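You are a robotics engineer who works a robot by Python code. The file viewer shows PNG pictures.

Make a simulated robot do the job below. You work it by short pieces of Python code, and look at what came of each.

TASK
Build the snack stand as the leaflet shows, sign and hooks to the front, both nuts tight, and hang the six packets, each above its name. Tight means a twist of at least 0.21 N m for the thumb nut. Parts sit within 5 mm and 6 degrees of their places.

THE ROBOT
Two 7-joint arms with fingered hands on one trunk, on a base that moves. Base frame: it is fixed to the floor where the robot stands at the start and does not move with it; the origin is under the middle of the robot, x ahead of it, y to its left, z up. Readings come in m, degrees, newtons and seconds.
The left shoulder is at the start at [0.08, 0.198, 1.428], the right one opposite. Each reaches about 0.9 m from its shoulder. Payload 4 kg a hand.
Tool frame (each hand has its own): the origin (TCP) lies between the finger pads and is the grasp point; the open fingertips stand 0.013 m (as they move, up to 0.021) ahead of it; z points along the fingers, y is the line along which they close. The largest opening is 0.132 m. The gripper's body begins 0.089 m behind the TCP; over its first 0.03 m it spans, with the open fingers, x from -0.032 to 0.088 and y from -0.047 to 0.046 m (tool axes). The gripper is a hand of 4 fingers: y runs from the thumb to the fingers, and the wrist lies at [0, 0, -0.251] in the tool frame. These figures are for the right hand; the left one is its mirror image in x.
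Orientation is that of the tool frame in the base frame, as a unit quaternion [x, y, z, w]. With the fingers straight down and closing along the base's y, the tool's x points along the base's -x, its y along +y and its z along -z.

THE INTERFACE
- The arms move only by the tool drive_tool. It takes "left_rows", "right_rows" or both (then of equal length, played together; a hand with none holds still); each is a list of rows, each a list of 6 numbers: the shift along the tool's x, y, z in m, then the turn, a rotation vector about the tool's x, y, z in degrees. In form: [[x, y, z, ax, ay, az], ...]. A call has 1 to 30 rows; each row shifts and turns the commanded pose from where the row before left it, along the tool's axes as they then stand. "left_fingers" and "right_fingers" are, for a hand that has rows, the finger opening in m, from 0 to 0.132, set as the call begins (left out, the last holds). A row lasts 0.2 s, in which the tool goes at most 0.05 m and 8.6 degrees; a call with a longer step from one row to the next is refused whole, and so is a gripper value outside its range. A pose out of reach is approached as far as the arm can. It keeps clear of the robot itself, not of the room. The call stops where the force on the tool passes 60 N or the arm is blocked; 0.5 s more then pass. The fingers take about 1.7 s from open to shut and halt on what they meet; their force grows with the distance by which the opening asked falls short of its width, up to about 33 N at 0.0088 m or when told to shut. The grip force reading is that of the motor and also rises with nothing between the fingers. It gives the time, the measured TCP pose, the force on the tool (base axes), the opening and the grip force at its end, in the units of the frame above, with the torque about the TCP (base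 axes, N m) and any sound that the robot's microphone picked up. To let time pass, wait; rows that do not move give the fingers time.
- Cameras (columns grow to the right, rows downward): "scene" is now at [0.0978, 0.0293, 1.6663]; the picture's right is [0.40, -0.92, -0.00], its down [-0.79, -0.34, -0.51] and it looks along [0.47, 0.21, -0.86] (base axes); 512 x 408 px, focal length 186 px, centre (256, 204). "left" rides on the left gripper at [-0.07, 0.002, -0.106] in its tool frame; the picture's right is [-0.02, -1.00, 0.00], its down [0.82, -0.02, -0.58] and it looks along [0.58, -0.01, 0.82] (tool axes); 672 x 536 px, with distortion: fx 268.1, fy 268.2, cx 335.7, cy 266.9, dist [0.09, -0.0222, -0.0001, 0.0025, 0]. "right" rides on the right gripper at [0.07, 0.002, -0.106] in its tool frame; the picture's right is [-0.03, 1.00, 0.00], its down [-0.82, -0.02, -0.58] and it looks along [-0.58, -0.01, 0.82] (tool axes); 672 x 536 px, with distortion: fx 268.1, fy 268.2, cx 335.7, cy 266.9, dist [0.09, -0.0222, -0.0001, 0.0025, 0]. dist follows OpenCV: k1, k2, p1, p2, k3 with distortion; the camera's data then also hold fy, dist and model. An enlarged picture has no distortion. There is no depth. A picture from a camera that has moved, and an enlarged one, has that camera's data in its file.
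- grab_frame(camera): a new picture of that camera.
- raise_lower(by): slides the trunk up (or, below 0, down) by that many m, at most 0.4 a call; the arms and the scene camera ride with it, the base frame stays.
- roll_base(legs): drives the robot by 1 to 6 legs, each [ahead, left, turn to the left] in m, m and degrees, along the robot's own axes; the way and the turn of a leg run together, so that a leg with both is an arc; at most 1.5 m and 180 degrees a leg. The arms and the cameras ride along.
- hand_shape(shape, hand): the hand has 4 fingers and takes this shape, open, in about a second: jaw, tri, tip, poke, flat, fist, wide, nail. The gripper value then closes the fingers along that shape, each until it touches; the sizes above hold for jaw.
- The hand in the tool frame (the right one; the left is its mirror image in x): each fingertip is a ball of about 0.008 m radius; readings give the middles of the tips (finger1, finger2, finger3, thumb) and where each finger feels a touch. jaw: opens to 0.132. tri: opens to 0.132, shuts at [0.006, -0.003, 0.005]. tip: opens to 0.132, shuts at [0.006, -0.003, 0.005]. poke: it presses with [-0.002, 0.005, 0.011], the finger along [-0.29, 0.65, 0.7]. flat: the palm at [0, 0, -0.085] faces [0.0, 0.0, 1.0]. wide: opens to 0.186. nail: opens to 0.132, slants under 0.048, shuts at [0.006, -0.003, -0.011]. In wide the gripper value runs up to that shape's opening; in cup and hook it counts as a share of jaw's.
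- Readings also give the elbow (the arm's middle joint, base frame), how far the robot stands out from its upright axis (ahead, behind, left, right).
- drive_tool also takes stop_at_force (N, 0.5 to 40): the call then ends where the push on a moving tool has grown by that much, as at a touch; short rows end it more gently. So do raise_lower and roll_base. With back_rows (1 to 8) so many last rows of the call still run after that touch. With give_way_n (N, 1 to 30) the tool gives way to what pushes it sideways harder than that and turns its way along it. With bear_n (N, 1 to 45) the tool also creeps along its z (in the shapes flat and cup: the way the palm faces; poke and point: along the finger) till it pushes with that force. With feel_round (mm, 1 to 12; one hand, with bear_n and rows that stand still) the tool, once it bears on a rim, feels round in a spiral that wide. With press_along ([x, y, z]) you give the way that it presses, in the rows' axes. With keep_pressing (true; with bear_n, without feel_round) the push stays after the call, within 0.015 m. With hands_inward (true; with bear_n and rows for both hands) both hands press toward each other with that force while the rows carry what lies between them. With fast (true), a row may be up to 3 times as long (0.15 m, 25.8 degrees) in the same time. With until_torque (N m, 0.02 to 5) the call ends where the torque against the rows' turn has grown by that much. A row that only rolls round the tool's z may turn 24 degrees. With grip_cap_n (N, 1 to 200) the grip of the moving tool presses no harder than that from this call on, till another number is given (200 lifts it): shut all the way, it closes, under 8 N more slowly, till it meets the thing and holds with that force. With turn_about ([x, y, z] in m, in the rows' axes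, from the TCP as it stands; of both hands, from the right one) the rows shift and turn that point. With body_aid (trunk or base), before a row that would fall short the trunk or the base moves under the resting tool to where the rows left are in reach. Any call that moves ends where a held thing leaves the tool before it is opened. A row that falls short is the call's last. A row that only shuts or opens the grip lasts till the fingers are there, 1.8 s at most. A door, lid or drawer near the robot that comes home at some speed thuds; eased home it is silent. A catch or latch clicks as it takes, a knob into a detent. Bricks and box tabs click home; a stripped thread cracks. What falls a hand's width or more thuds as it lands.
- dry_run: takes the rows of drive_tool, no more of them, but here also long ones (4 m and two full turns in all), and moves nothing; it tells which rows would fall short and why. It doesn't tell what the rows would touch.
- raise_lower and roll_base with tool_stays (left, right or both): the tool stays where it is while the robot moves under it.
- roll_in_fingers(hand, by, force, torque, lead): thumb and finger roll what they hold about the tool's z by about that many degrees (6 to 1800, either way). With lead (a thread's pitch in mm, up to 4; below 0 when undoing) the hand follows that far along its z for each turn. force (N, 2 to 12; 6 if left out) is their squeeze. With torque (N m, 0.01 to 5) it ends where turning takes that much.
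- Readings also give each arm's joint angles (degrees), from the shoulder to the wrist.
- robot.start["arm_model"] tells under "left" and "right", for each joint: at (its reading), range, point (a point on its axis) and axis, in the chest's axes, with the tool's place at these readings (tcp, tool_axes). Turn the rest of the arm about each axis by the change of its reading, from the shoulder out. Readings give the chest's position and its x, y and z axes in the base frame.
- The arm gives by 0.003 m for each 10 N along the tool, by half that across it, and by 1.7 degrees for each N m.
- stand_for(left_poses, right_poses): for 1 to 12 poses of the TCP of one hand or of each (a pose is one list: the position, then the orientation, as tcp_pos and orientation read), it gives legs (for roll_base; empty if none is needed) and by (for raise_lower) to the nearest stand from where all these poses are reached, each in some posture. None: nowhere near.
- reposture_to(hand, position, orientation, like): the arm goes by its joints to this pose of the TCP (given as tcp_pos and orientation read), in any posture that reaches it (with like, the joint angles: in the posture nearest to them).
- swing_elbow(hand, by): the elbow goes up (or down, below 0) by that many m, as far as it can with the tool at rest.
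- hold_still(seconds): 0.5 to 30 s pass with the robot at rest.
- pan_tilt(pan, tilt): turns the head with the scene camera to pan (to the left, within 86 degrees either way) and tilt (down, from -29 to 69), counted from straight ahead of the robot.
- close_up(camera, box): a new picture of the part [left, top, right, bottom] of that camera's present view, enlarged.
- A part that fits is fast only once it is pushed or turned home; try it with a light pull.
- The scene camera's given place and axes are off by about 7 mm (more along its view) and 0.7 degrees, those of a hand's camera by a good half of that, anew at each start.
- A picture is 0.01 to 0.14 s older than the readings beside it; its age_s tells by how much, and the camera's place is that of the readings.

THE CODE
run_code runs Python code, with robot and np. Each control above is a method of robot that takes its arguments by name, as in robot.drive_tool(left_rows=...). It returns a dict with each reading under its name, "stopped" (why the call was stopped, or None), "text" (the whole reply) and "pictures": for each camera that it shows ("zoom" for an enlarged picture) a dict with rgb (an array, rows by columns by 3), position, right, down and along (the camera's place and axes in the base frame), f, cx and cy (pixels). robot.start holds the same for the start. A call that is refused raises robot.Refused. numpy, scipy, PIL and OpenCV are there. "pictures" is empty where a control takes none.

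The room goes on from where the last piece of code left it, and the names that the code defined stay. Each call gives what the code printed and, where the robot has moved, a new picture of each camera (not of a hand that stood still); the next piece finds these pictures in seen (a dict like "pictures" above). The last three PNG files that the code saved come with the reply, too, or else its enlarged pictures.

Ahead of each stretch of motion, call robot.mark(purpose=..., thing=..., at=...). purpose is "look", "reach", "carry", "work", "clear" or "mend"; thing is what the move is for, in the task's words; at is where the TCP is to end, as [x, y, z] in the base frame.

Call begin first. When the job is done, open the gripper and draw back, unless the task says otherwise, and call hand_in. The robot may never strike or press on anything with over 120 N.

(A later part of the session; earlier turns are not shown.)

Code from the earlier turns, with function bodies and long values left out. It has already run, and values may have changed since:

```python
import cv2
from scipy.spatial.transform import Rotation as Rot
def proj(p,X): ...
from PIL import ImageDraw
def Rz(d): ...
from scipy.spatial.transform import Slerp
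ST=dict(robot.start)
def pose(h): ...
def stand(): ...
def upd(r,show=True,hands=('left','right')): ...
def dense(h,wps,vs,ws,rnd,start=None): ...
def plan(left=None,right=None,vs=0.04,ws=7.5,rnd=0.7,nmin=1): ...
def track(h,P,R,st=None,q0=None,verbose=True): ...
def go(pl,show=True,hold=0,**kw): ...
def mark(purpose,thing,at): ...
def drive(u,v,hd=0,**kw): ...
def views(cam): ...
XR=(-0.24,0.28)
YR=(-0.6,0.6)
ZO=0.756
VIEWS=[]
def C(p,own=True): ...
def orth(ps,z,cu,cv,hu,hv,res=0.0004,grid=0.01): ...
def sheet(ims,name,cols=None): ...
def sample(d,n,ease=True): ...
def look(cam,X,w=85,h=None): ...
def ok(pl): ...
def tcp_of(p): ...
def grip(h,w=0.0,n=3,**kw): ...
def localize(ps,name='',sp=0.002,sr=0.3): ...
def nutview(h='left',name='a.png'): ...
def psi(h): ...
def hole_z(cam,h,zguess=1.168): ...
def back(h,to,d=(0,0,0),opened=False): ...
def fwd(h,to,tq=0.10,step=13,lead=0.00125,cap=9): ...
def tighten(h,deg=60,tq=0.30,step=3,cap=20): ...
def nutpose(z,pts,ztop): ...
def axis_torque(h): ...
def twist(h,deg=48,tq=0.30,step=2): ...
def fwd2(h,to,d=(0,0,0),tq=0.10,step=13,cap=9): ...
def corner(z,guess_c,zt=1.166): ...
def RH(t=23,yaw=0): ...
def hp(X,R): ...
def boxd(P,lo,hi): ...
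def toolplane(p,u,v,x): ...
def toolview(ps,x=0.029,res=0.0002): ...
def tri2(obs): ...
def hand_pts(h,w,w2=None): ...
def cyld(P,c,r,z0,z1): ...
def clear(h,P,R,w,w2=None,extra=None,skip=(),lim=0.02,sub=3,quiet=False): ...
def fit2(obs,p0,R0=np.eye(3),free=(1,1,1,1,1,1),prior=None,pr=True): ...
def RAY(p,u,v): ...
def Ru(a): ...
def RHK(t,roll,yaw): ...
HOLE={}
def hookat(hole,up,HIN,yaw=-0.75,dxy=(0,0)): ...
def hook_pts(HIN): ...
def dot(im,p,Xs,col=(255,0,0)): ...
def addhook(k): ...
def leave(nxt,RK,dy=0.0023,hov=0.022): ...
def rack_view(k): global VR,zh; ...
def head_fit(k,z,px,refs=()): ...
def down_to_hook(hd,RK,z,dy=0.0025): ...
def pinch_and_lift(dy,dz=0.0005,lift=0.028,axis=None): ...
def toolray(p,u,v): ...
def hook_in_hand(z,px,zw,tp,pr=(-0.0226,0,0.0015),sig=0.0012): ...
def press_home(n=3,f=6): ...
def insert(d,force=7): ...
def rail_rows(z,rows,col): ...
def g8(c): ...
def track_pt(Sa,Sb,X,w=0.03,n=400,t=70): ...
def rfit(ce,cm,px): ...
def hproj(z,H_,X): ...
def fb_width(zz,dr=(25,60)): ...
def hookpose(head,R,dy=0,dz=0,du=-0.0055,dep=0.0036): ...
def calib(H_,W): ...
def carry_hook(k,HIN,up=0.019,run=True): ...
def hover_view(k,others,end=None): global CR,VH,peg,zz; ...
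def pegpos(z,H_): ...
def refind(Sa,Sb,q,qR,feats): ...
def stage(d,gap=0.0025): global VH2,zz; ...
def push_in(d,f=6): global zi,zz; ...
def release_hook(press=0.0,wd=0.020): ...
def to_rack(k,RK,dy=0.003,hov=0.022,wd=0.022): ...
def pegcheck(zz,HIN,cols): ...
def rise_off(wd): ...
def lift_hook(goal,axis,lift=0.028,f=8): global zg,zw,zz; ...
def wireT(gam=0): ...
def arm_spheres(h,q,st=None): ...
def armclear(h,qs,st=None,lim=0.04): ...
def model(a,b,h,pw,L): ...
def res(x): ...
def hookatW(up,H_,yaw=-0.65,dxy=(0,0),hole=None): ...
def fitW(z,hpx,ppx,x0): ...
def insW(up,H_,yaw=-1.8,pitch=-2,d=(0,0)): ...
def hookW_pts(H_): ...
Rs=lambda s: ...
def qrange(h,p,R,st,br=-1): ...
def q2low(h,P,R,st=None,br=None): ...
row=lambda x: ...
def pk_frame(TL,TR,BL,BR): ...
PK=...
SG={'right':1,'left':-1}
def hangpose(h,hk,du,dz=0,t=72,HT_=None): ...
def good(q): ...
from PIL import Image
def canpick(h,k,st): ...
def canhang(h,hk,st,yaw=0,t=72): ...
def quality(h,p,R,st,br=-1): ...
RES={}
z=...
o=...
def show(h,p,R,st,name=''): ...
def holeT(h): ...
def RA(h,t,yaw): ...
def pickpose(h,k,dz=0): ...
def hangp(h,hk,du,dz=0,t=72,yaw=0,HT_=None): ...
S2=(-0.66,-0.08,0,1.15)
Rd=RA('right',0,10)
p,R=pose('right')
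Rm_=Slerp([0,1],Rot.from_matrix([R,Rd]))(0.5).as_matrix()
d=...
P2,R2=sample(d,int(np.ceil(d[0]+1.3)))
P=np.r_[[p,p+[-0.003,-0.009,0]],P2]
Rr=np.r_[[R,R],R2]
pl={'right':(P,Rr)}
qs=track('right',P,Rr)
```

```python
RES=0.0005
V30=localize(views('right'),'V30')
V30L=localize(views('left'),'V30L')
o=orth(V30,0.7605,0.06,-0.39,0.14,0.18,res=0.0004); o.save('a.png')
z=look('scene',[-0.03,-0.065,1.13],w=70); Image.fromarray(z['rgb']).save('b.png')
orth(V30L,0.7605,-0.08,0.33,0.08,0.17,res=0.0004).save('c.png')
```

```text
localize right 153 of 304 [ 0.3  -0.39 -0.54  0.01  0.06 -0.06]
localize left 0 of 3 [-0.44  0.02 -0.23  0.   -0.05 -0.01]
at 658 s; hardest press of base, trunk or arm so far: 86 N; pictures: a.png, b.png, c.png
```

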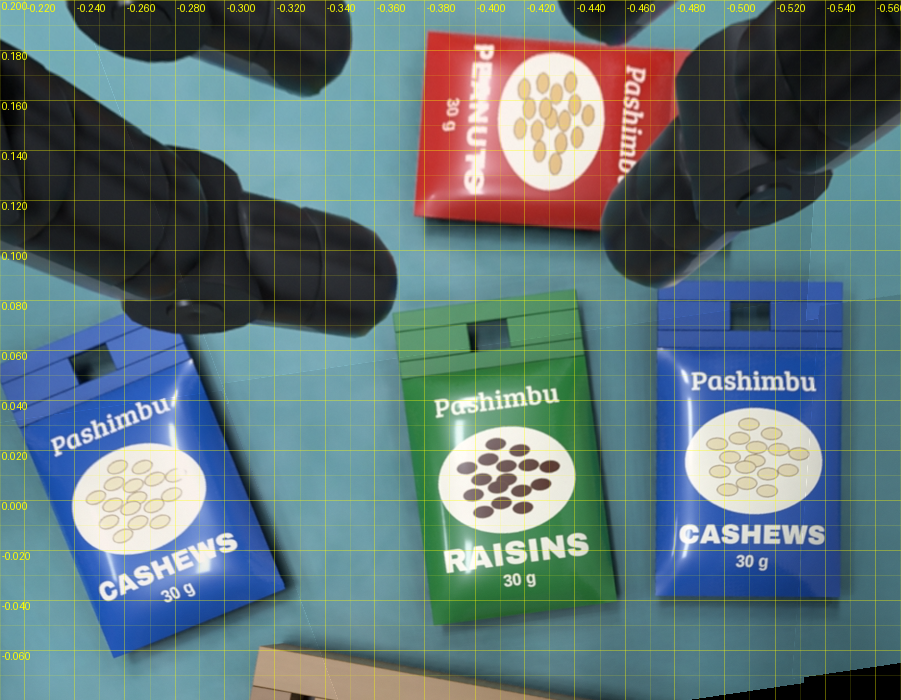

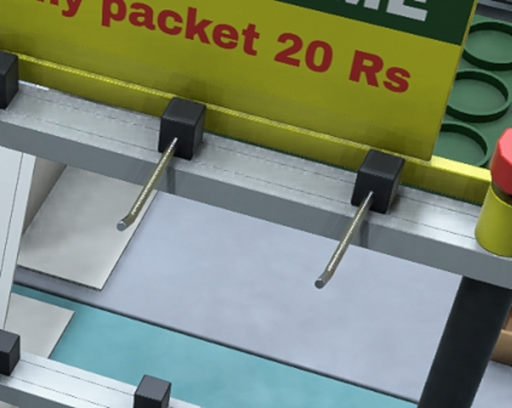

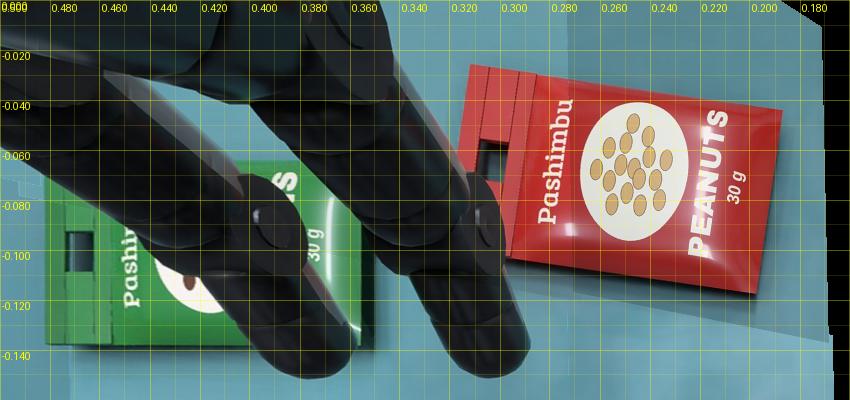

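```python
p,R=pose('left')
for st in[(-0.63,-0.135,0,1.257),(-0.66,-0.08,0,1.257),(-0.66,-0.08,0,1.2),S2]: show('left',p,R,st,str(st))
mark('reach','peanuts packet',p)
drive(-0.66,-0.08,0,tool_stays='left')
upd(robot.raise_lower(by=float(1.15-stand()[3]),tool_stays='left'))
```

```text
(-0.63, -0.135, 0, 1.257) [16.159, 30.531, 0.032, 132.086, -22.514] [  31  -16   75   54   60 -148   30] --
(-0.66, -0.08, 0, 1.257) [16.145, 21.815, 0.023, 132.096, -21.583] [  22  -15   74   54   60 -148   38] --
(-0.66, -0.08, 0, 1.2) [5.355, 21.815, 0.017, 158.645, -15.984] [  22  -16   87   46   69 -159   48] --
(-0.66, -0.08, 0, 1.15) None None --
t 660.6 stopped: None stand [-0.66  -0.08  -0.078  1.257]
  left [-0.1972  0.2716  0.8735] x [-0.002  1.     0.001] z [ 0.002  0.001 -1.   ] F [ 0.5  0.4 -0.2] M [-0.02 -0.02  0.  ] w 0.047 gf 0.1 q [  22  -20   88   40   51 -136   30] elb [-0.482  0.156  1.07 ]
  right [-0.0316 -0.3096  0.9661] x [-0.984 -0.176  0.002] z [-0.002  0.002 -1.   ] F [ 1.  -0.3  1. ] M [-0.03  0.01 -0.03] w 0.0305 gf 0.1 q [   3   30   56   25   59 -146  -45] elb [-0.33  -0.293  1.139]
  extra {'hardest press of base, trunk or arm so far': '86 N', 'stops so far': 1}
t 663.1 stopped: None stand [-0.66  -0.08  -0.078  1.185]
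  left [-0.1962  0.2715  0.8738] x [-0.002  1.     0.001] z [ 0.002  0.001 -1.   ] F [-0.4 -0.1 -0.3] M [-0.01 -0.02  0.  ] w 0.047 gf 0.0 q [  22  -16   93   41   70 -160   48] elb [-0.465  0.163  1.02 ]
  right [-0.0302 -0.3107  0.8868] x [-0.984 -0.176  0.002] z [-0.002  0.002 -1.   ] F [-0.7  1.   0.6] M [-0.04  0.01  0.  ] w 0.0305 gf 0.0 q [   3   30   54   28   59 -146  -45] elb [-0.329 -0.295  1.06 ]
  extra {'left hand out of reach, approached as far as the arm can': 'row 1', 'hardest press of base, trunk or arm so far': '86 N', 'stops so far': 1}
at 663 s; hardest press of base, trunk or arm so far: 86 N; pictures: scene, right
```

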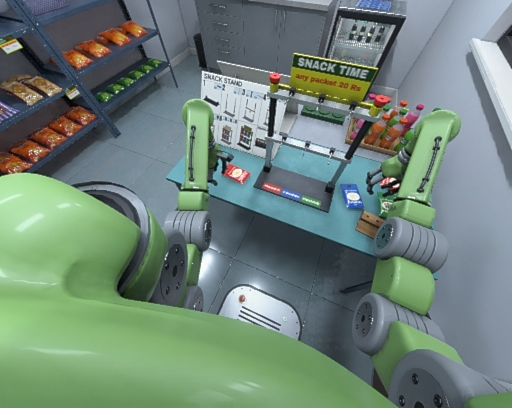

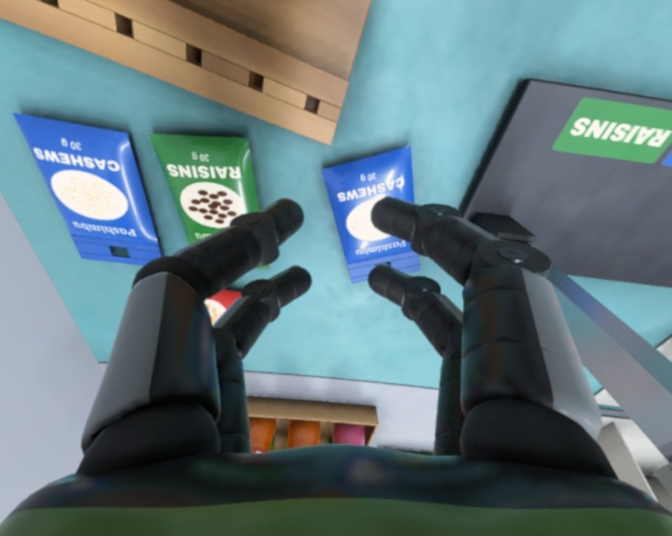

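```python
def tipsT(h):
    p,R=pose(h); k=[x for x in ST if x.startswith(h) and 'tip' in x]
    return k,[ST[x] for x in k]
print(tipsT('left'))
PK['R1']=(np.array([-0.0648,0.3037,0.7605]),81.6)
pp,Rp=pickpose('left','R1',0.065)
pl=plan(left=[(pp,Rp)],vs=0.03,nmin=6)
P,Rr=pl['left']; clear('left',P,Rr,0.094,lim=0.04); qs=track('left',P,Rr); q2low('left',P,Rr)
clear('left',[pp,pickpose('left','R1',0)[0]],[Rp,Rp],0.094,lim=0.04)
if ok(pl):
    mark('reach','peanuts packet',pickpose('left','R1',0)[0]); go(pl,left_fingers=0.094)
```

```text
(['left_fingertips'], [[[-0.0183, 0.0302, 0.0039], [0.0177, 0.0297, 0.0044], [0.0183, -0.0301, 0.0052], [-0.0182, -0.031, 0.0042]]])
  clearance: lrail 34mm@6.0 [ -72   15 -118]
left ok, least margin 5 at 1 end q [  13   16   59   33   54 -140   32] phi [20, 16, 16, 12, 12, 12]
  lowest possible q2 -16 (q1 22) at row 0
  clearance: lrail 34mm@0.0 [ -72   15 -118]; table 1mm@1.0 [-18  55   5]; plate 40mm@1.0 [-18  62  -4]
t 664.7 stopped: None stand [-0.659 -0.081 -0.078  1.185]
  left [-0.0753  0.2347  0.8291] x [0.143 0.99  0.003] z [ 0.     0.003 -1.   ] F [-0.7 -0.2  0.3] M [-0.   -0.01  0.01] w 0.0902 gf 0.1 q [  13   16   58   36   55 -142   34] elb [-0.369  0.167  1.012]
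  extra {"left joints allow a turn about the tool's z of": [220.0, -150.0], 'hardest press of base, trunk or arm so far': '86 N', 'stops so far': 1}
at 665 s; hardest press of base, trunk or arm so far: 86 N; pictures: scene, left
```

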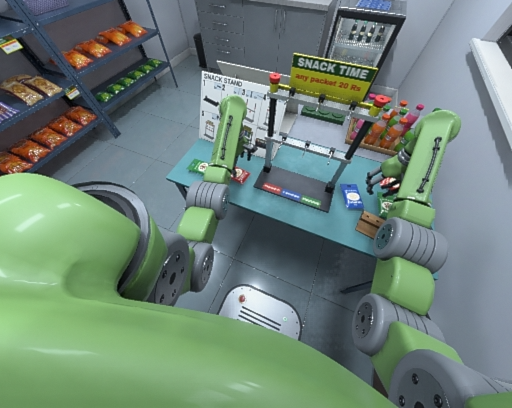

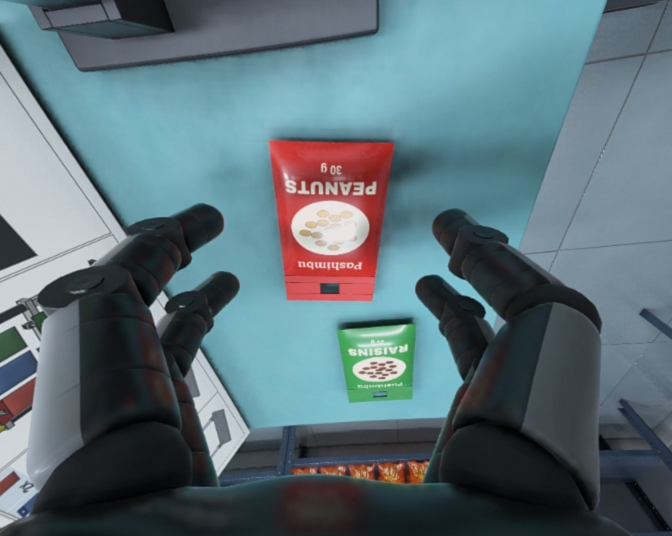

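```python
def colmask(rgb,c):
    hsv=cv2.cvtColor(rgb,cv2.COLOR_RGB2HSV).astype(int); H,S_,V_=hsv[...,0]*2,hsv[...,1],hsv[...,2]
    if c=='R': return ((H<20)|(H>335))&(S_>70)&(V_>45)
    if c=='G': return (H>85)&(H<160)&(S_>45)&(V_>45)
    return (H>208)&(H<245)&(S_>95)&(V_>60)
def pkfit(ps,k,name='a.png',upd_=True):
    X_,a=PK[k]; c=X_-0.0492*np.array([np.cos(np.radians(a)),np.sin(np.radians(a)),0]); res=0.00025; hw=0.085
    im=np.array(orth(ps,0.7605,c[0],c[1],hw,hw,res=res,grid=0)); m=colmask(im,k[0]).astype(np.float32); ms=cv2.GaussianBlur(m,(0,0),1.5)
    def px(Pw): return np.c_[(c[1]+hw-Pw[:,1])/res,(c[0]+hw-Pw[:,0])/res]
    E=[];N=[]
    for s in np.linspace(-1,1,25):
        for sg in(1,-1): E+=[[0.061*s,0.037*sg],[0.063*sg,0.035*s]]; N+=[[0,sg],[sg,0]]
    E=np.array(E);N=np.array(N,float)
    def W(x,Q): r=np.radians(x[2]); return np.array(x[:2])+Q@np.array([[np.cos(r),np.sin(r)],[-np.sin(r),np.cos(r)]])
    def smp(Pw): q=px(Pw).astype(np.float32); return cv2.remap(ms,q[:,:1].copy(),q[:,1:].copy(),cv2.INTER_LINEAR).ravel()
    from scipy.optimize import minimize
    x=np.r_[c[:2],a]
    for dd in(0.005,0.002,0.001):
        f=lambda z: -sum((smp(W(x+z*[.001,.001,1],E-N*dd*q))-smp(W(x+z*[.001,.001,1],E+N*dd*q))).mean() for q in(0.25,0.6,1))/3
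        s=minimize(f,np.zeros(3),method='Nelder-Mead',options=dict(initial_simplex=np.r_[[np.zeros(3)],np.eye(3)*dd*600],xatol=0.02,fatol=1e-4)); x=x+s.x*[.001,.001,1]
    I=Image.fromarray(im); D=ImageDraw.Draw(I)
    for Q in([[.063,.037],[.063,-.037],[-.063,-.037],[-.063,.037]],[[.055,.00825],[.055,-.00825],[.0435,-.00825],[.0435,.00825]]):
        D.polygon([tuple(q) for q in px(W(x,np.array(Q)))],outline=(255,255,0))
    I.save(name); hole=np.r_[W(x,np.array([[0.0492,0]]))[0],0.7605]
    print(k,'hole',np.round(hole,4),'heading %.1f'%x[2],'score %.2f'%-s.fun,'change mm',np.round((hole-X_)*1000,1))
    if upd_: PK[k]=(hole,x[2])
V31=views('left')
pkfit(V31,'R1','a.png'); pkfit(V31,'G1','b.png'); print(pose('left')[0],pickpose('left','R1')[0])
```

```text
R1 hole [-0.0646  0.3046  0.7605] heading 81.7 score 0.77 change mm [0.2 0.9 0. ]
G1 hole [-0.1005  0.468   0.7605] heading 90.0 score 0.70 change mm [ 1.5 -1.7  0. ]
[-0.0753  0.2347  0.8291] [-0.0747  0.2353  0.765 ]
at 665 s; hardest press of base, trunk or arm so far: 86 N; pictures: a.png, b.png
```

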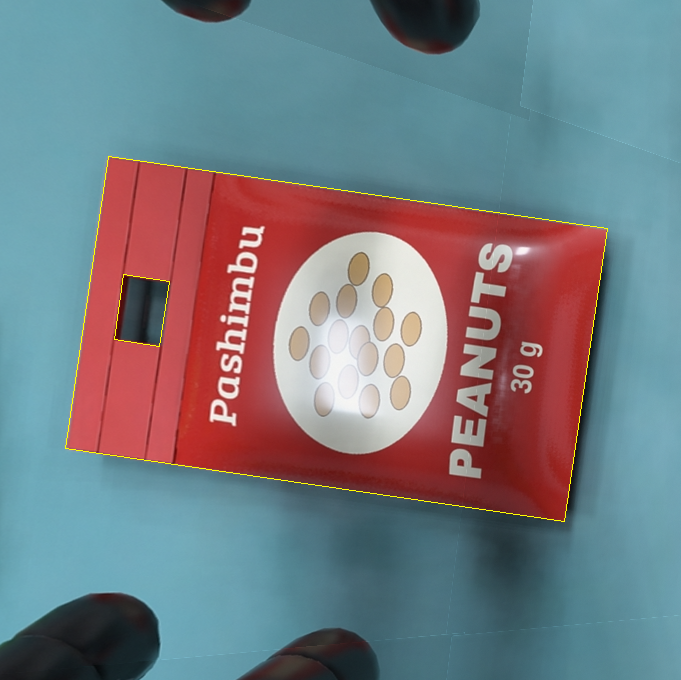

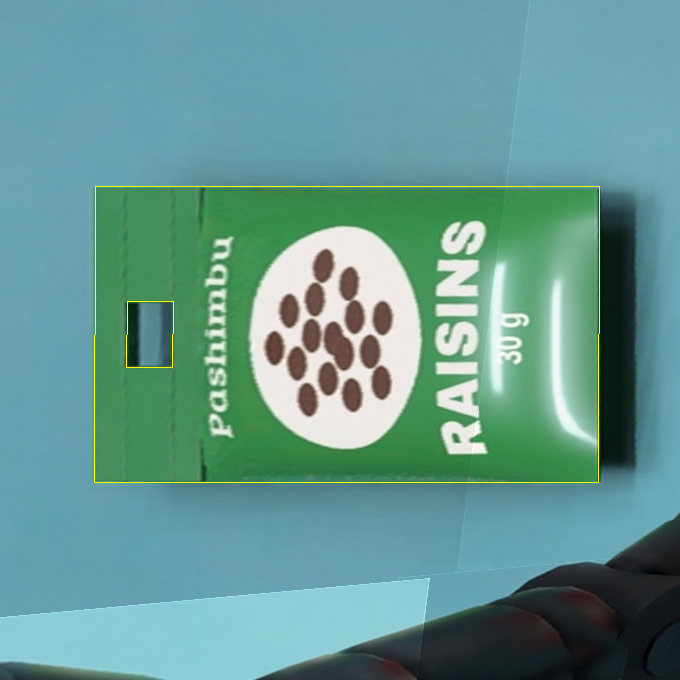

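```python
pp,Rp=pickpose('left','R1',0.0008)
mark('reach','peanuts packet',pp)
upd(robot.raise_lower(by=float(1.15-stand()[3])),show=False)
print(pose('left')[0],pose('right')[0],stand())
p,R=pose('left')
P=np.array([p,pp+(p-pp)*[0.4,0.4,0.62],pp+(p-pp)*[0,0,0.3],pp+[0,0,0.003],pp]); Rr=np.array([R,Rp,Rp,Rp,Rp])
r=go({'left':(P,Rr)},stop_at_force=3)
print(ST['left_fingertips'],[ (k,ST[k]) for k in ST if k.startswith('left') and 'touch' in k])
```

```text
[-0.0752  0.2326  0.7942] [-0.0306 -0.3113  0.8513] [-0.6591 -0.0803 -0.0778  1.1522]
t 667.4 stopped: None stand [-0.659 -0.08  -0.078  1.152]
  left [-0.0749  0.2368  0.7647] x [ 0.143  0.99  -0.001] z [-0.007 -0.    -1.   ] F [-0.5 -0.1  0.3] M [ 0.    0.01 -0.02] w 0.0902 gf 0.0 q [  13   17   52   38   51 -136   30] elb [-0.371  0.167  0.963]
  extra {"left joints allow a turn about the tool's z of": [220.0, -150.0], 'hardest press of base, trunk or arm so far': '86 N', 'stops so far': 1}
[[-0.0176, 0.0548, 0.0051], [0.0179, 0.0542, 0.0048], [0.0179, -0.0555, 0.0044], [-0.0178, -0.0543, 0.0053]] [('left_touch', [[-0.0196, 0.0156, 0.004], None, None, [-0.0189, -0.0141, 0.0046]])]
at 667 s; hardest press of base, trunk or arm so far: 86 N; pictures: scene, right, left
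```

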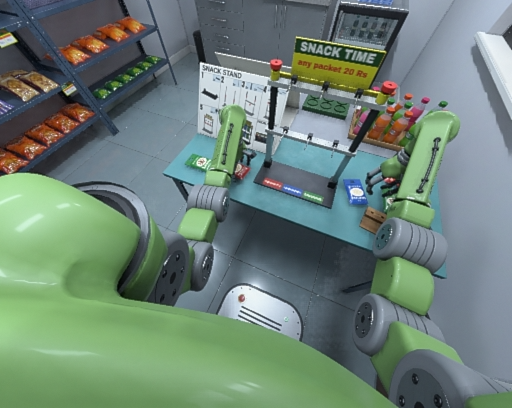

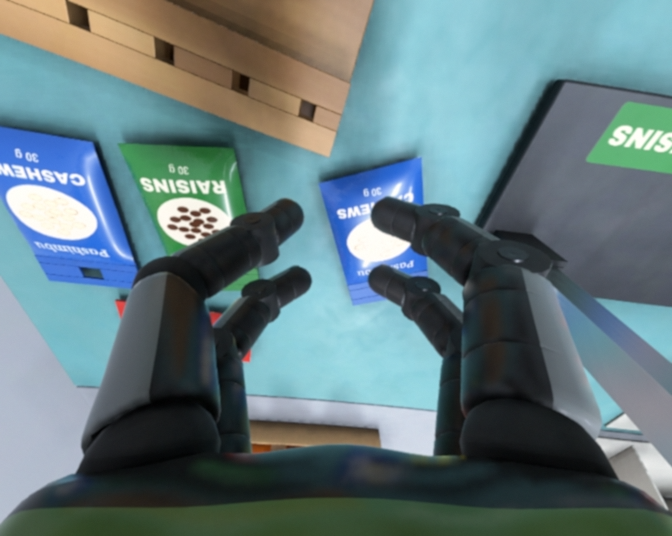

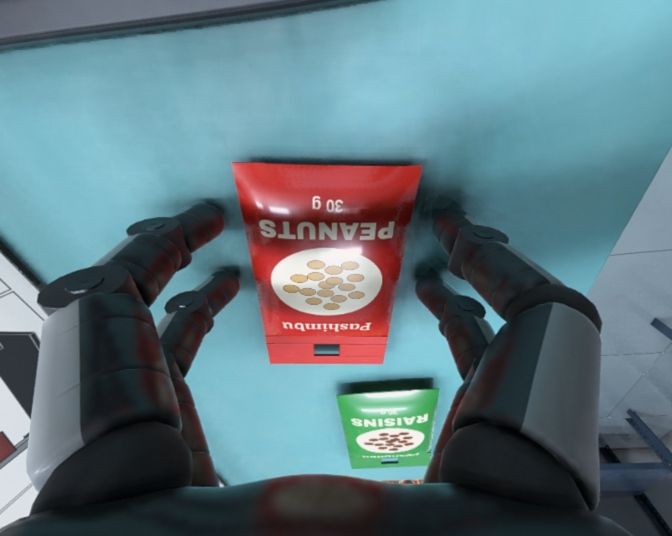

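```python
ST.pop('left_touch',None); ST.pop('right_touch',None)
r=grip('left',0.0,n=5,grip_cap_n=5)
print(ST['left_fingertips'],r.get('left_touch'))
```

```text
t 669.8 stopped: None stand [-0.659 -0.08  -0.078  1.152]
  left [-0.0747  0.2368  0.765 ] x [0.146 0.989 0.   ] z [-0.006  0.001 -1.   ] F [-0.1  0.3  0.1] M [-0.02 -0.03 -0.05] w 0.0707 gf 4.7 q [  13   17   52   38   51 -136   30] elb [-0.371  0.167  0.963]
  extra {'left_mean force': [-0.03, -0.09, 0.39], 'left_touch': [[-0.0177, 0.0361, 0.0055], [0.0191, 0.0373, 0.0061], [0.0185, -0.0373, 0.005], [-0.019, -0.0381, 0.0047]], 'right_mean force': [-0.18, 0.14, -0.1], "left joints allow a turn about the tool's z of": [220.0, -150.0], 'hardest press of base, trunk or arm so far': '86 N', 'stops so far': 1}
[[-0.0182, 0.0425, 0.0045], [0.0181, 0.0422, 0.0048], [0.0178, -0.0439, 0.0052], [-0.0182, -0.0439, 0.0046]] [[-0.0177, 0.0361, 0.0055], [0.0191, 0.0373, 0.0061], [0.0185, -0.0373, 0.005], [-0.019, -0.0381, 0.0047]]
at 670 s; hardest press of base, trunk or arm so far: 86 N; pictures: scene, left
```

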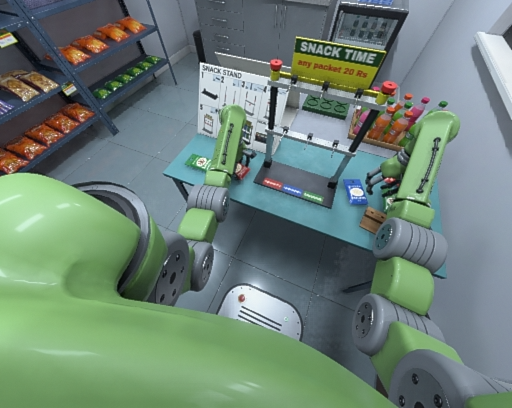

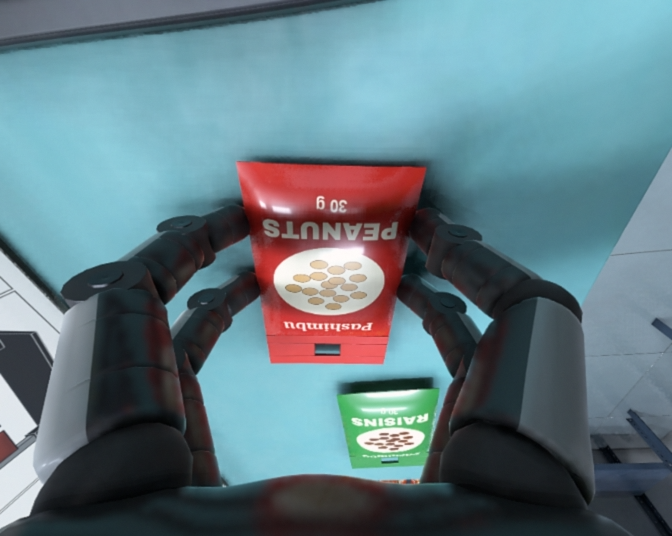

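```python
def pk_pts(h):
    S=[[-SG[h]*x,y,0.0045,0.002] for x in np.linspace(-0.041,0.083,9) for y in(-0.036,-0.018,0,0.018,0.036) if not(0.06<x<0.08 and y==0)]
    S+=[[-SG[h]*x,y,0.0045,0.0095] for x in np.linspace(-0.025,0.04,5) for y in(-0.022,0,0.022)]
    return np.array(S)
p,R=pose('left'); pe,Re=hangp('left','lL',-0.108)
Rmid=RA('left',30,40)
pl=plan(left=[(p+[-0.004,-0.002,0.04],R),((-0.135,0.17,0.86),Rmid),(pe,Re)],vs=0.03,ws=7.5,rnd=0.8)
P,Rr=pl['left']; print(len(P)-1); print(np.round(P,3))
clear('left',P,Rr,0.072,extra=pk_pts('left'),lim=0.04); qs=track('left',P,Rr); q2low('left',P,Rr); armclear('left',qs); print(ok(pl))
print([(int(q[0]),int(q[1])) for q in qs])
```

```text
18
[[-0.075  0.237  0.765]
 [-0.077  0.236  0.779]
 [-0.081  0.231  0.8  ]
 [-0.088  0.224  0.813]
 [-0.096  0.215  0.821]
 [-0.103  0.206  0.829]
 [-0.111  0.197  0.837]
 [-0.119  0.188  0.845]
 [-0.127  0.179  0.852]
 [-0.132  0.169  0.859]
 [-0.135  0.157  0.865]
 [-0.135  0.145  0.871]
 [-0.135  0.133  0.876]
 [-0.135  0.12   0.881]
 [-0.135  0.108  0.887]
 [-0.134  0.095  0.892]
 [-0.134  0.083  0.898]
 [-0.134  0.073  0.902]
 [-0.134  0.069  0.904]]
  clearance: table -0mm@0.0 [-25  22   4]; plate 29mm@0.3 [-41  36   4]; wirelL 8mm@15.0 [83 36  4]
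left ok, least margin 18 at 6 end q [-12 -40  41 120   1 -58 -61] phi [12, 12, 16, 20, 24, 28, 28, 32, 36, 36, 36, 36, 36, 36, 32, 28, 24, 24]
  lowest possible q2 -65 (q1 -13) at row 17
  arm clearance: 
True
[(13, 16), (13, 16), (12, 12), (10, 7), (8, 2), (5, -1), (3, -5), (0, -13), (-1, -14), (-4, -14), (-6, -20), (-8, -24), (-10, -27), (-11, -27), (-12, -26), (-12, -32), (-12, -36), (-12, -41), (-12, -39)]
at 670 s; hardest press of base, trunk or arm so far: 86 N; pictures: scene
```

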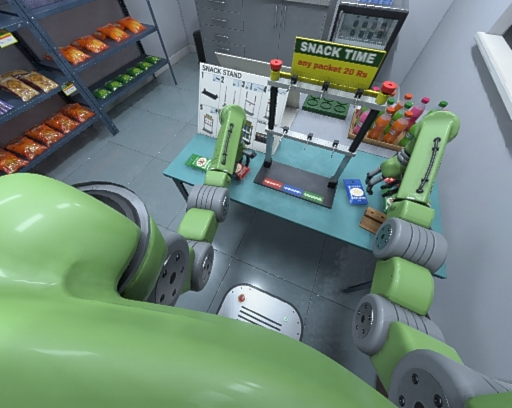

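```python
p,R=pose('left'); pe,Re=hangp('left','lL',-0.108,-0.033)
pl=plan(left=[(p+[-0.004,-0.002,0.035],R),((-0.14,0.17,0.84),Rmid),(pe,Re)],vs=0.025,ws=7.5,rnd=0.8)
P,Rr=pl['left']; print(len(P)-1)
clear('left',P,Rr,0.072,extra=pk_pts('left'),lim=0.04); qs=track('left',P,Rr); q2low('left',P,Rr); armclear('left',qs)
if ok(pl) and qs is not None:
    mark('carry','peanuts packet',hangp('left','lL',-0.04)[0]); go(pl)
```

```text
18
  clearance: table -0mm@0.0 [-25  22   4]; plate 29mm@0.7 [-41  36   4]; wirelL 32mm@15.7 [83 36  4]
left ok, least margin 19 at 5 end q [-12 -44  43 114  -4 -49 -61] phi [12, 12, 16, 20, 24, 24, 28, 32, 32, 32, 32, 32, 32, 28, 24, 20, 16, 16]
  lowest possible q2 -65 (q1 -13) at row 16
  arm clearance: 
t 674.6 stopped: None stand [-0.659 -0.081 -0.078  1.147]
  left [-0.1345  0.0685  0.8708] x [ 0.309 -0.002  0.951] z [ 0.951 -0.011 -0.309] F [ 1.   0.1 -0.7] M [ 0.02 -0.01 -0.01] w 0.0706 gf 4.8 q [-12 -35  30 122  -1 -55 -61] elb [-0.659  0.134  0.84 ]
  extra {'left_touch': [[-0.018, 0.036, 0.005], [0.0183, 0.0361, 0.0042], [0.0186, -0.0386, 0.0051], [-0.0193, -0.0382, 0.005]], "left joints allow a turn about the tool's z of": [110.0, -230.0], 'hardest press of base, trunk or arm so far': '86 N', 'stops so far': 1}
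at 675 s; hardest press of base, trunk or arm so far: 86 N; pictures: scene, left
```

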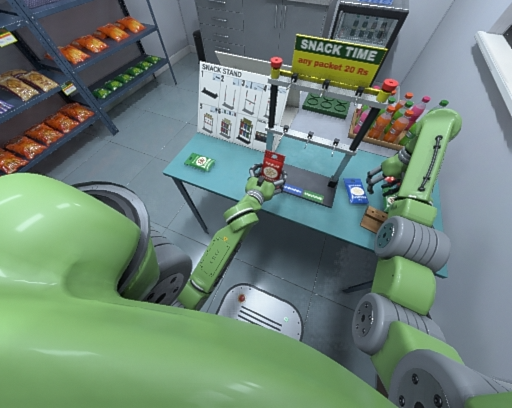

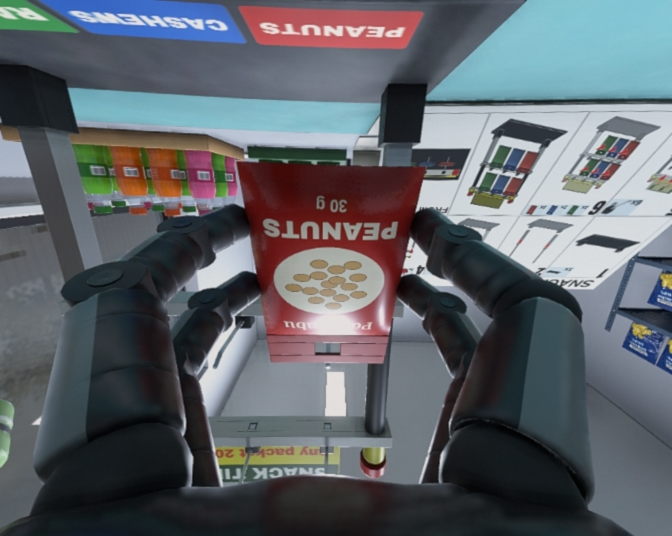

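```python
def TIP(hk): return HOLE[hk]+Rz(-0.65)@np.array([-0.0755,0,0.0125])
def WIRE(hk): return np.array([HOLE[hk]+Rz(-0.65)@np.array(x) for x in([-0.0075,0,0.009],[-0.062,0,0.007],[-0.0755,0,0.0125])])
def pk_outline(h,HT_=None):
    c=holeT(h) if HT_ is None else HT_; s=-SG[h]
    return [np.array([c+[s*a,b,0] for a,b in Q]) for Q in([[.0138,.037],[.0138,-.037],[-.1122,-.037],[-.1122,.037]],[[.00575,.00825],[.00575,-.00825],[-.00575,-.00825],[-.00575,.00825]])]
def overlay(pic,lines,col=(255,255,0)):
    I=Image.fromarray(pic['rgb']); D=ImageDraw.Draw(I); c=C(pic) if pic['cam']!='none' else pic
    for L,closed in lines:
        q=[tuple(x) for x in proj(c,L)]; D.line(q+(q[:1] if closed else []),fill=col)
    return I
def check(h,hk,HT_=None,names=('a.png','b.png'),ws=50,wh=130):
    p,R=pose(h); L=[(p+Q@R.T,True) for Q in pk_outline(h,HT_)]+[(WIRE(hk),False)]
    Xh=p+R@(holeT(h) if HT_ is None else HT_); mid=(Xh+TIP(hk))/2
    a=look(h,mid,w=wh); b=look('scene',mid,w=ws)
    sheet([Image.fromarray(a['rgb']),overlay(a,L)],names[0]); bb=lambda I:I.resize((I.width*3//2,I.height*3//2),Image.LANCZOS)
    sheet([bb(Image.fromarray(b['rgb'])),bb(overlay(b,L))],names[1])
    print('hole rel. hook hole',np.round(Rz(0.65)@(Xh-HOLE[hk]),4)); return a,b
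a,b=check('left','lL')
```

```text
hole rel. hook hole [-0.1082 -0.0005 -0.0252]
at 675 s; hardest press of base, trunk or arm so far: 86 N; pictures: a.png, b.png
```

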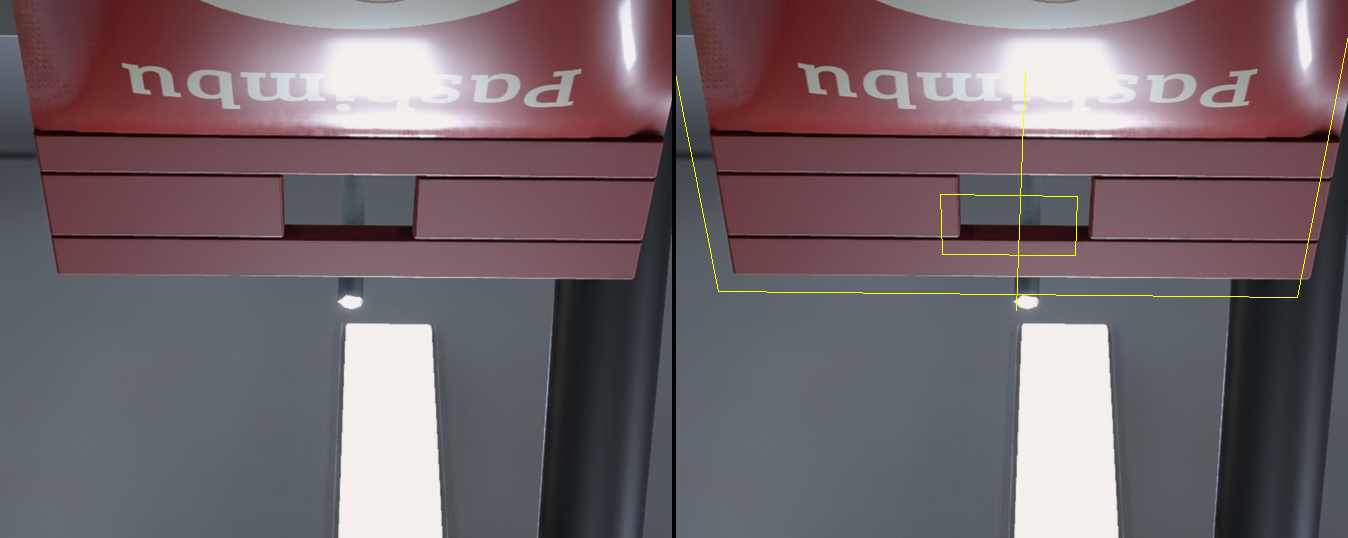

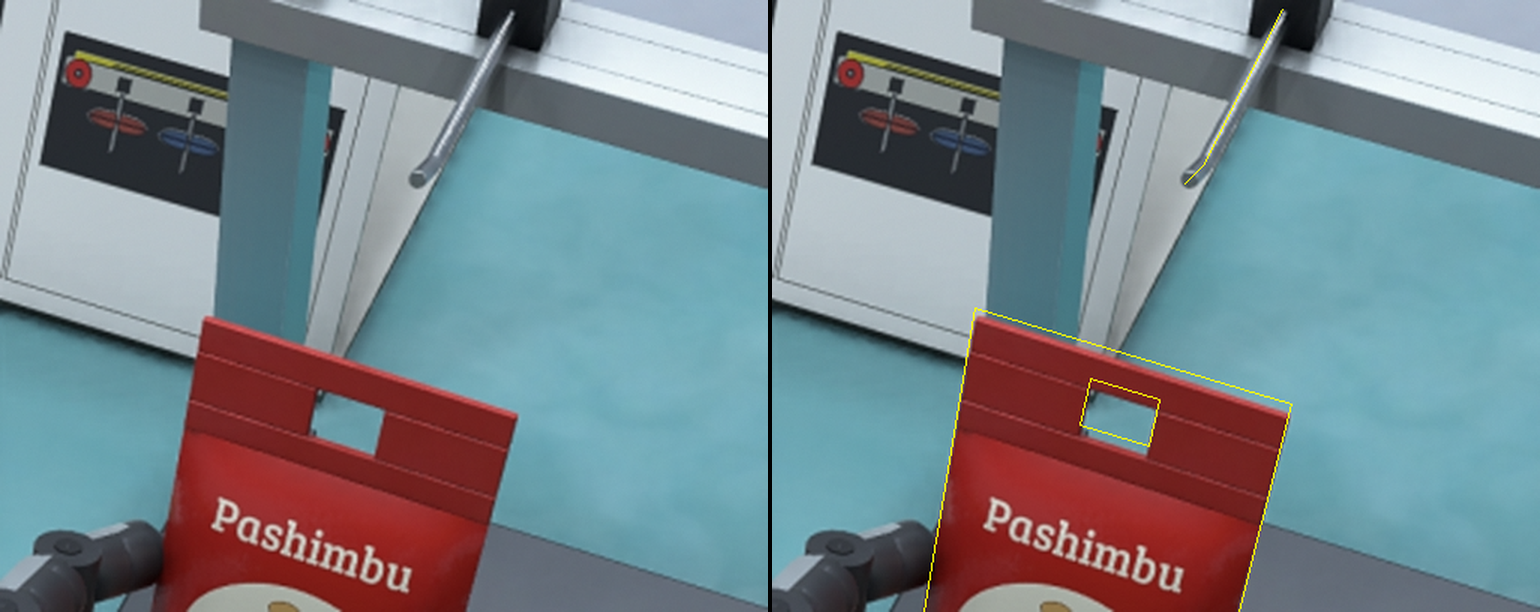

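```python
def meas(h,hk,a,b,ha,hb,ta,tb):
    Xh,e1=tri2([(a,*ha),(b,hb[0]/1.5,hb[1]/1.5)]); Xt,e2=tri2([(a,*ta),(b,tb[0]/1.5,tb[1]/1.5)])
    p,R=tcp_of(a); HT_=R.T@(Xh-p)+[0,0,0.001]
    print('hole',np.round(Xh,4),e1,'in tool',np.round(HT_,4),'| tip',np.round(Xt,4),e2,'minus model',np.round((Xt-TIP(hk))*1000,1)); return HT_,Xt
HT1,XT=meas('left','lL',a,b,(349.5,207),(347,423),(350,301),(418,179))
o,d=toolray(a,349.5,207); print('by plane z=0.0035',np.round(o+d*(0.0035-o[2])/d[2],4)); print(tcp_of(a)[0],pose('left')[0])
```

```text
hole [-0.1087  0.0692  0.933 ] [1.03 1.03] in tool [0.0665 0.0003 0.0052] | tip [-0.0736  0.069   0.9734] [0.87 0.87] minus model [ 2.3  0.5 -0.3]
by plane z=0.0035 [ 0.066  -0.0007  0.0035]
[-0.1332  0.0696  0.871 ] [-0.1345  0.0685  0.8708]
at 675 s; hardest press of base, trunk or arm so far: 86 N; pictures: none, as the robot has not moved
```

```python
def setref(h,hk,HT_,a,XT):
    "where the hook's hole is, in the frame of the present pose reading"
    p,R=pose(h); pa,Ra=tcp_of(a); return XT+(p+R@HT_-(pa+Ra@HT_))-(TIP(hk)-HOLE[hk])
def hp(h,H,HT_,du,z,t=72,yaw=0,dv=0):
    R=RA(h,t,-0.65+yaw); return (H+Rz(-0.65)@np.array([du,dv,z])-R@HT_,R)
H1=setref('left','lL',HT1,a,XT); print(H1-HOLE['lL'])
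for t in(72,82,86): show('left',*hp('left',H1,HT1,-0.04,0.005,t),stand(),str(t))
pl=plan(left=[hp('left',H1,HT1,-0.097,0.008),hp('left',H1,HT1,-0.0825,0.013)],vs=0.014,rnd=0.6)
P,Rr=pl['left']; print(np.round([Rz(0.65)@(p+R@HT1-H1) for p,R in zip(P,Rr)],4))
go(pl); a,b=check('left','lL',HT1,ws=40)
```

```text
[ 0.001  -0.0007 -0.0005]
72 [35.713, -9.285, 0.0, 39.275, -59.224] [ -9 -23  36 111   7 -62 -64] GOOD
82 [37.734, -9.247, 0.0, 19.75, -58.795] [ -9 -23  30 109  -4 -42 -66] --
86 [41.713, -9.164, 0.0, 12.602, -58.736] [ -9 -24  32 105 -10 -32 -65] --
[[-0.1096 -0.0001 -0.0283]
 [-0.1076 -0.0001 -0.0223]
 [-0.1037 -0.0001 -0.0114]
 [-0.0996 -0.     -0.0008]
 [-0.0932 -0.      0.0076]
 [-0.0862 -0.      0.0115]
 [-0.0825 -0.      0.013 ]]
t 676.1 stopped: None stand [-0.659 -0.081 -0.078  1.147]
  left [-0.1069  0.0678  0.9122] x [ 0.309 -0.     0.951] z [ 0.951 -0.01  -0.309] F [ 0.6  0.3 -0.4] M [-0.01 -0.01  0.01] w 0.0706 gf 4.9 q [-11 -30  37 120   6 -65 -62] elb [-0.611  0.122  0.839]
  extra {'left_touch': [[-0.0192, 0.0359, 0.0052], [0.0172, 0.0361, 0.0056], [0.0186, -0.0385, 0.0059], [-0.0186, -0.0378, 0.0046]], "left joints allow a turn about the tool's z of": [110.0, -230.0], 'hardest press of base, trunk or arm so far': '86 N', 'stops so far': 1}
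hole rel. hook hole [-0.0811 -0.001   0.0127]
at 676 s; hardest press of base, trunk or arm so far: 86 N; pictures: scene, left, a.png, b.png
```

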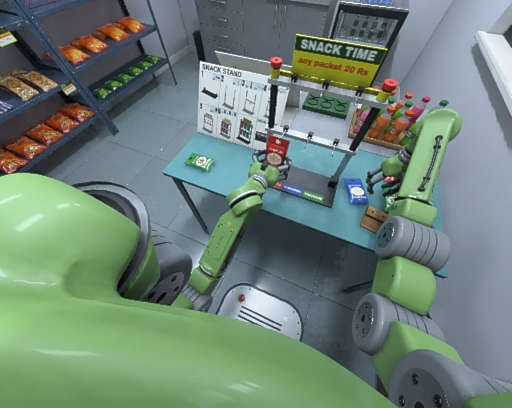

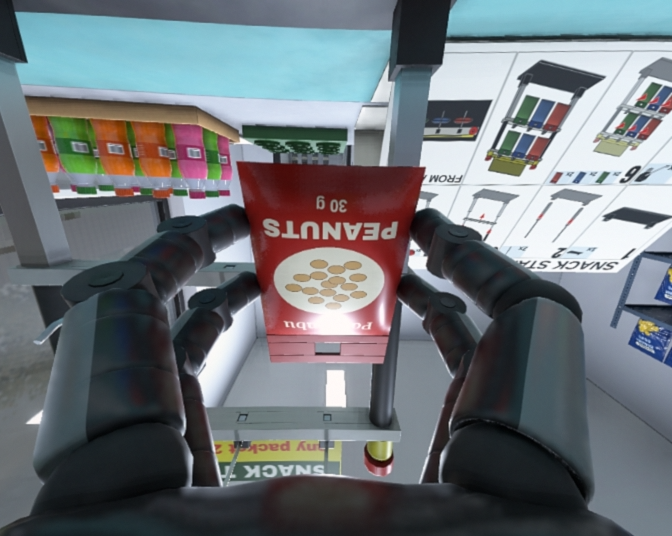

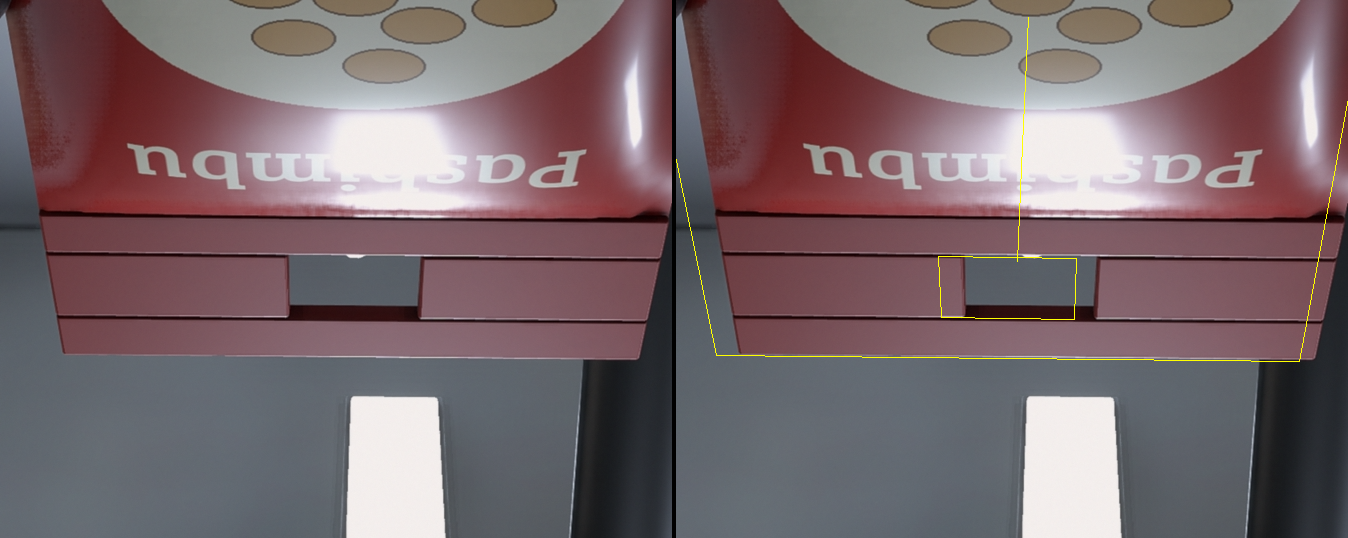

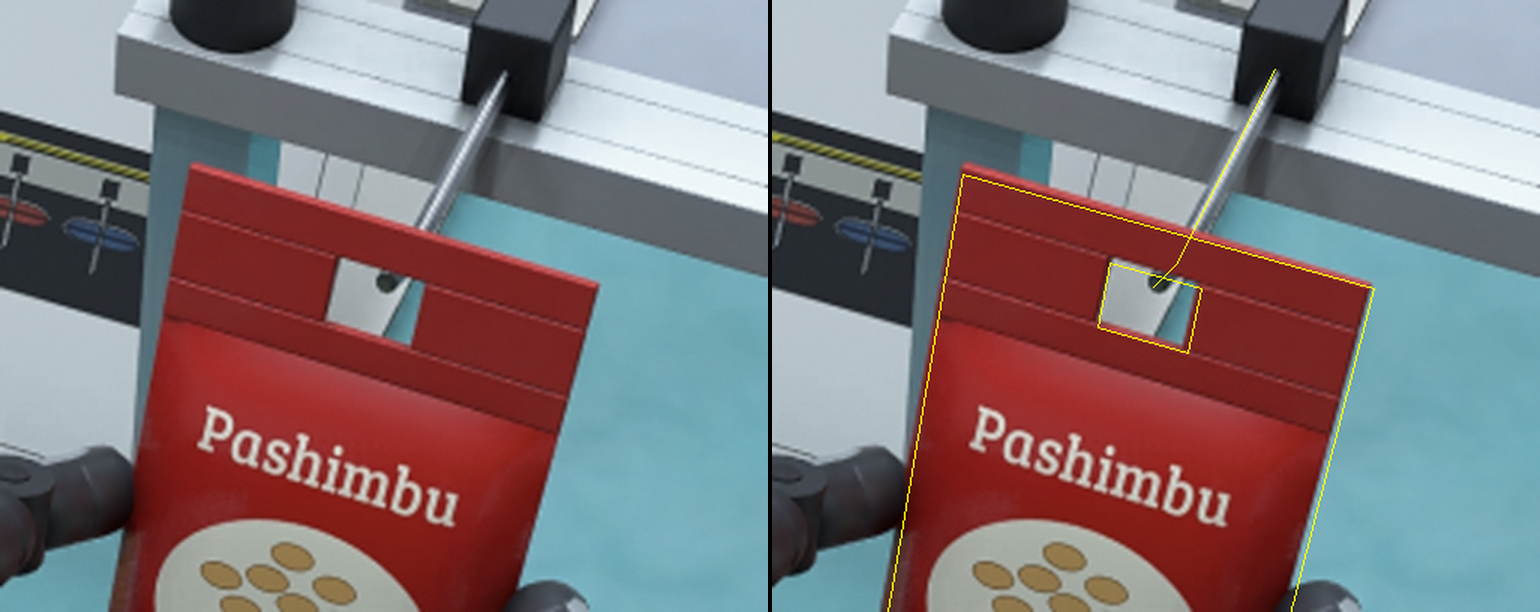

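```python
HTm,XT=meas('left','lL',a,b,(355,286),(375.5,301),(355,250.5),(387,283))
H2=setref('left','lL',HTm,a,XT); p,R=pose('left'); print('hole in hook frame',np.round(Rz(0.65)@(p+R@HTm-H2),4))
def thread(h,H,HT_,t0=72,t1=78,yaw0=0,yaw1=0,du=-0.040,zend=0.0052):
    W=[(-0.0765,0.0122,0),(-0.069,0.0095,0),(-0.062,0.0072,0.1),(-0.054,0.0068,0.4),(-0.046,0.0065,0.8),(du,0.006,1),(du,zend,1)]
    ps=[pose(h)]+[hp(h,H,HT_,u_,z_,t0+(t1-t0)*s,yaw0+(yaw1-yaw0)*s) for u_,z_,s in W]
    return {h:(np.array([x[0] for x in ps]),np.array([x[1] for x in ps]))}
pl=thread('left',H2,HTm); P,Rr=pl['left']; clear('left',P,Rr,0.072,lim=0.03); print(ok(pl))
```

```text
hole [-0.0801  0.0693  0.9742] [0.96 0.96] in tool [0.0673 0.0002 0.0059] | tip [-0.0739  0.0691  0.9732] [0.91 0.91] minus model [ 2.   0.7 -0.5]
hole in hook frame [-0.0808  0.0001  0.0132]
  clearance: 
True
at 676 s; hardest press of base, trunk or arm so far: 86 N; pictures: scene
```

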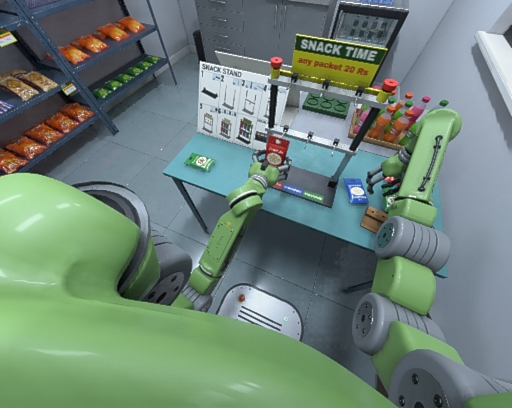

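```python
go(pl,stop_at_force=3); a,b=check('left','lL',HTm,ws=40)
```

```text
t 678.6 stopped: None stand [-0.659 -0.081 -0.078  1.147]
  left [-0.059   0.0695  0.9013] x [ 0.205 -0.003  0.979] z [ 0.979 -0.012 -0.205] F [ 0.1 -0.4 -0.3] M [0.   0.02 0.  ] w 0.0706 gf 5.3 q [ -9 -22  32 111   0 -50 -66] elb [-0.585  0.115  0.834]
  extra {'left_touch': [[-0.0177, 0.036, 0.005], [0.0185, 0.0372, 0.0047], [0.0175, -0.0382, 0.0054], [-0.0186, -0.0382, 0.0054]], "left joints allow a turn about the tool's z of": [100.0, -240.0], 'hardest press of base, trunk or arm so far': '86 N', 'stops so far': 1}
hole rel. hook hole [-0.0391  0.001   0.0047]
at 679 s; hardest press of base, trunk or arm so far: 86 N; pictures: scene, left, a.png, b.png
```

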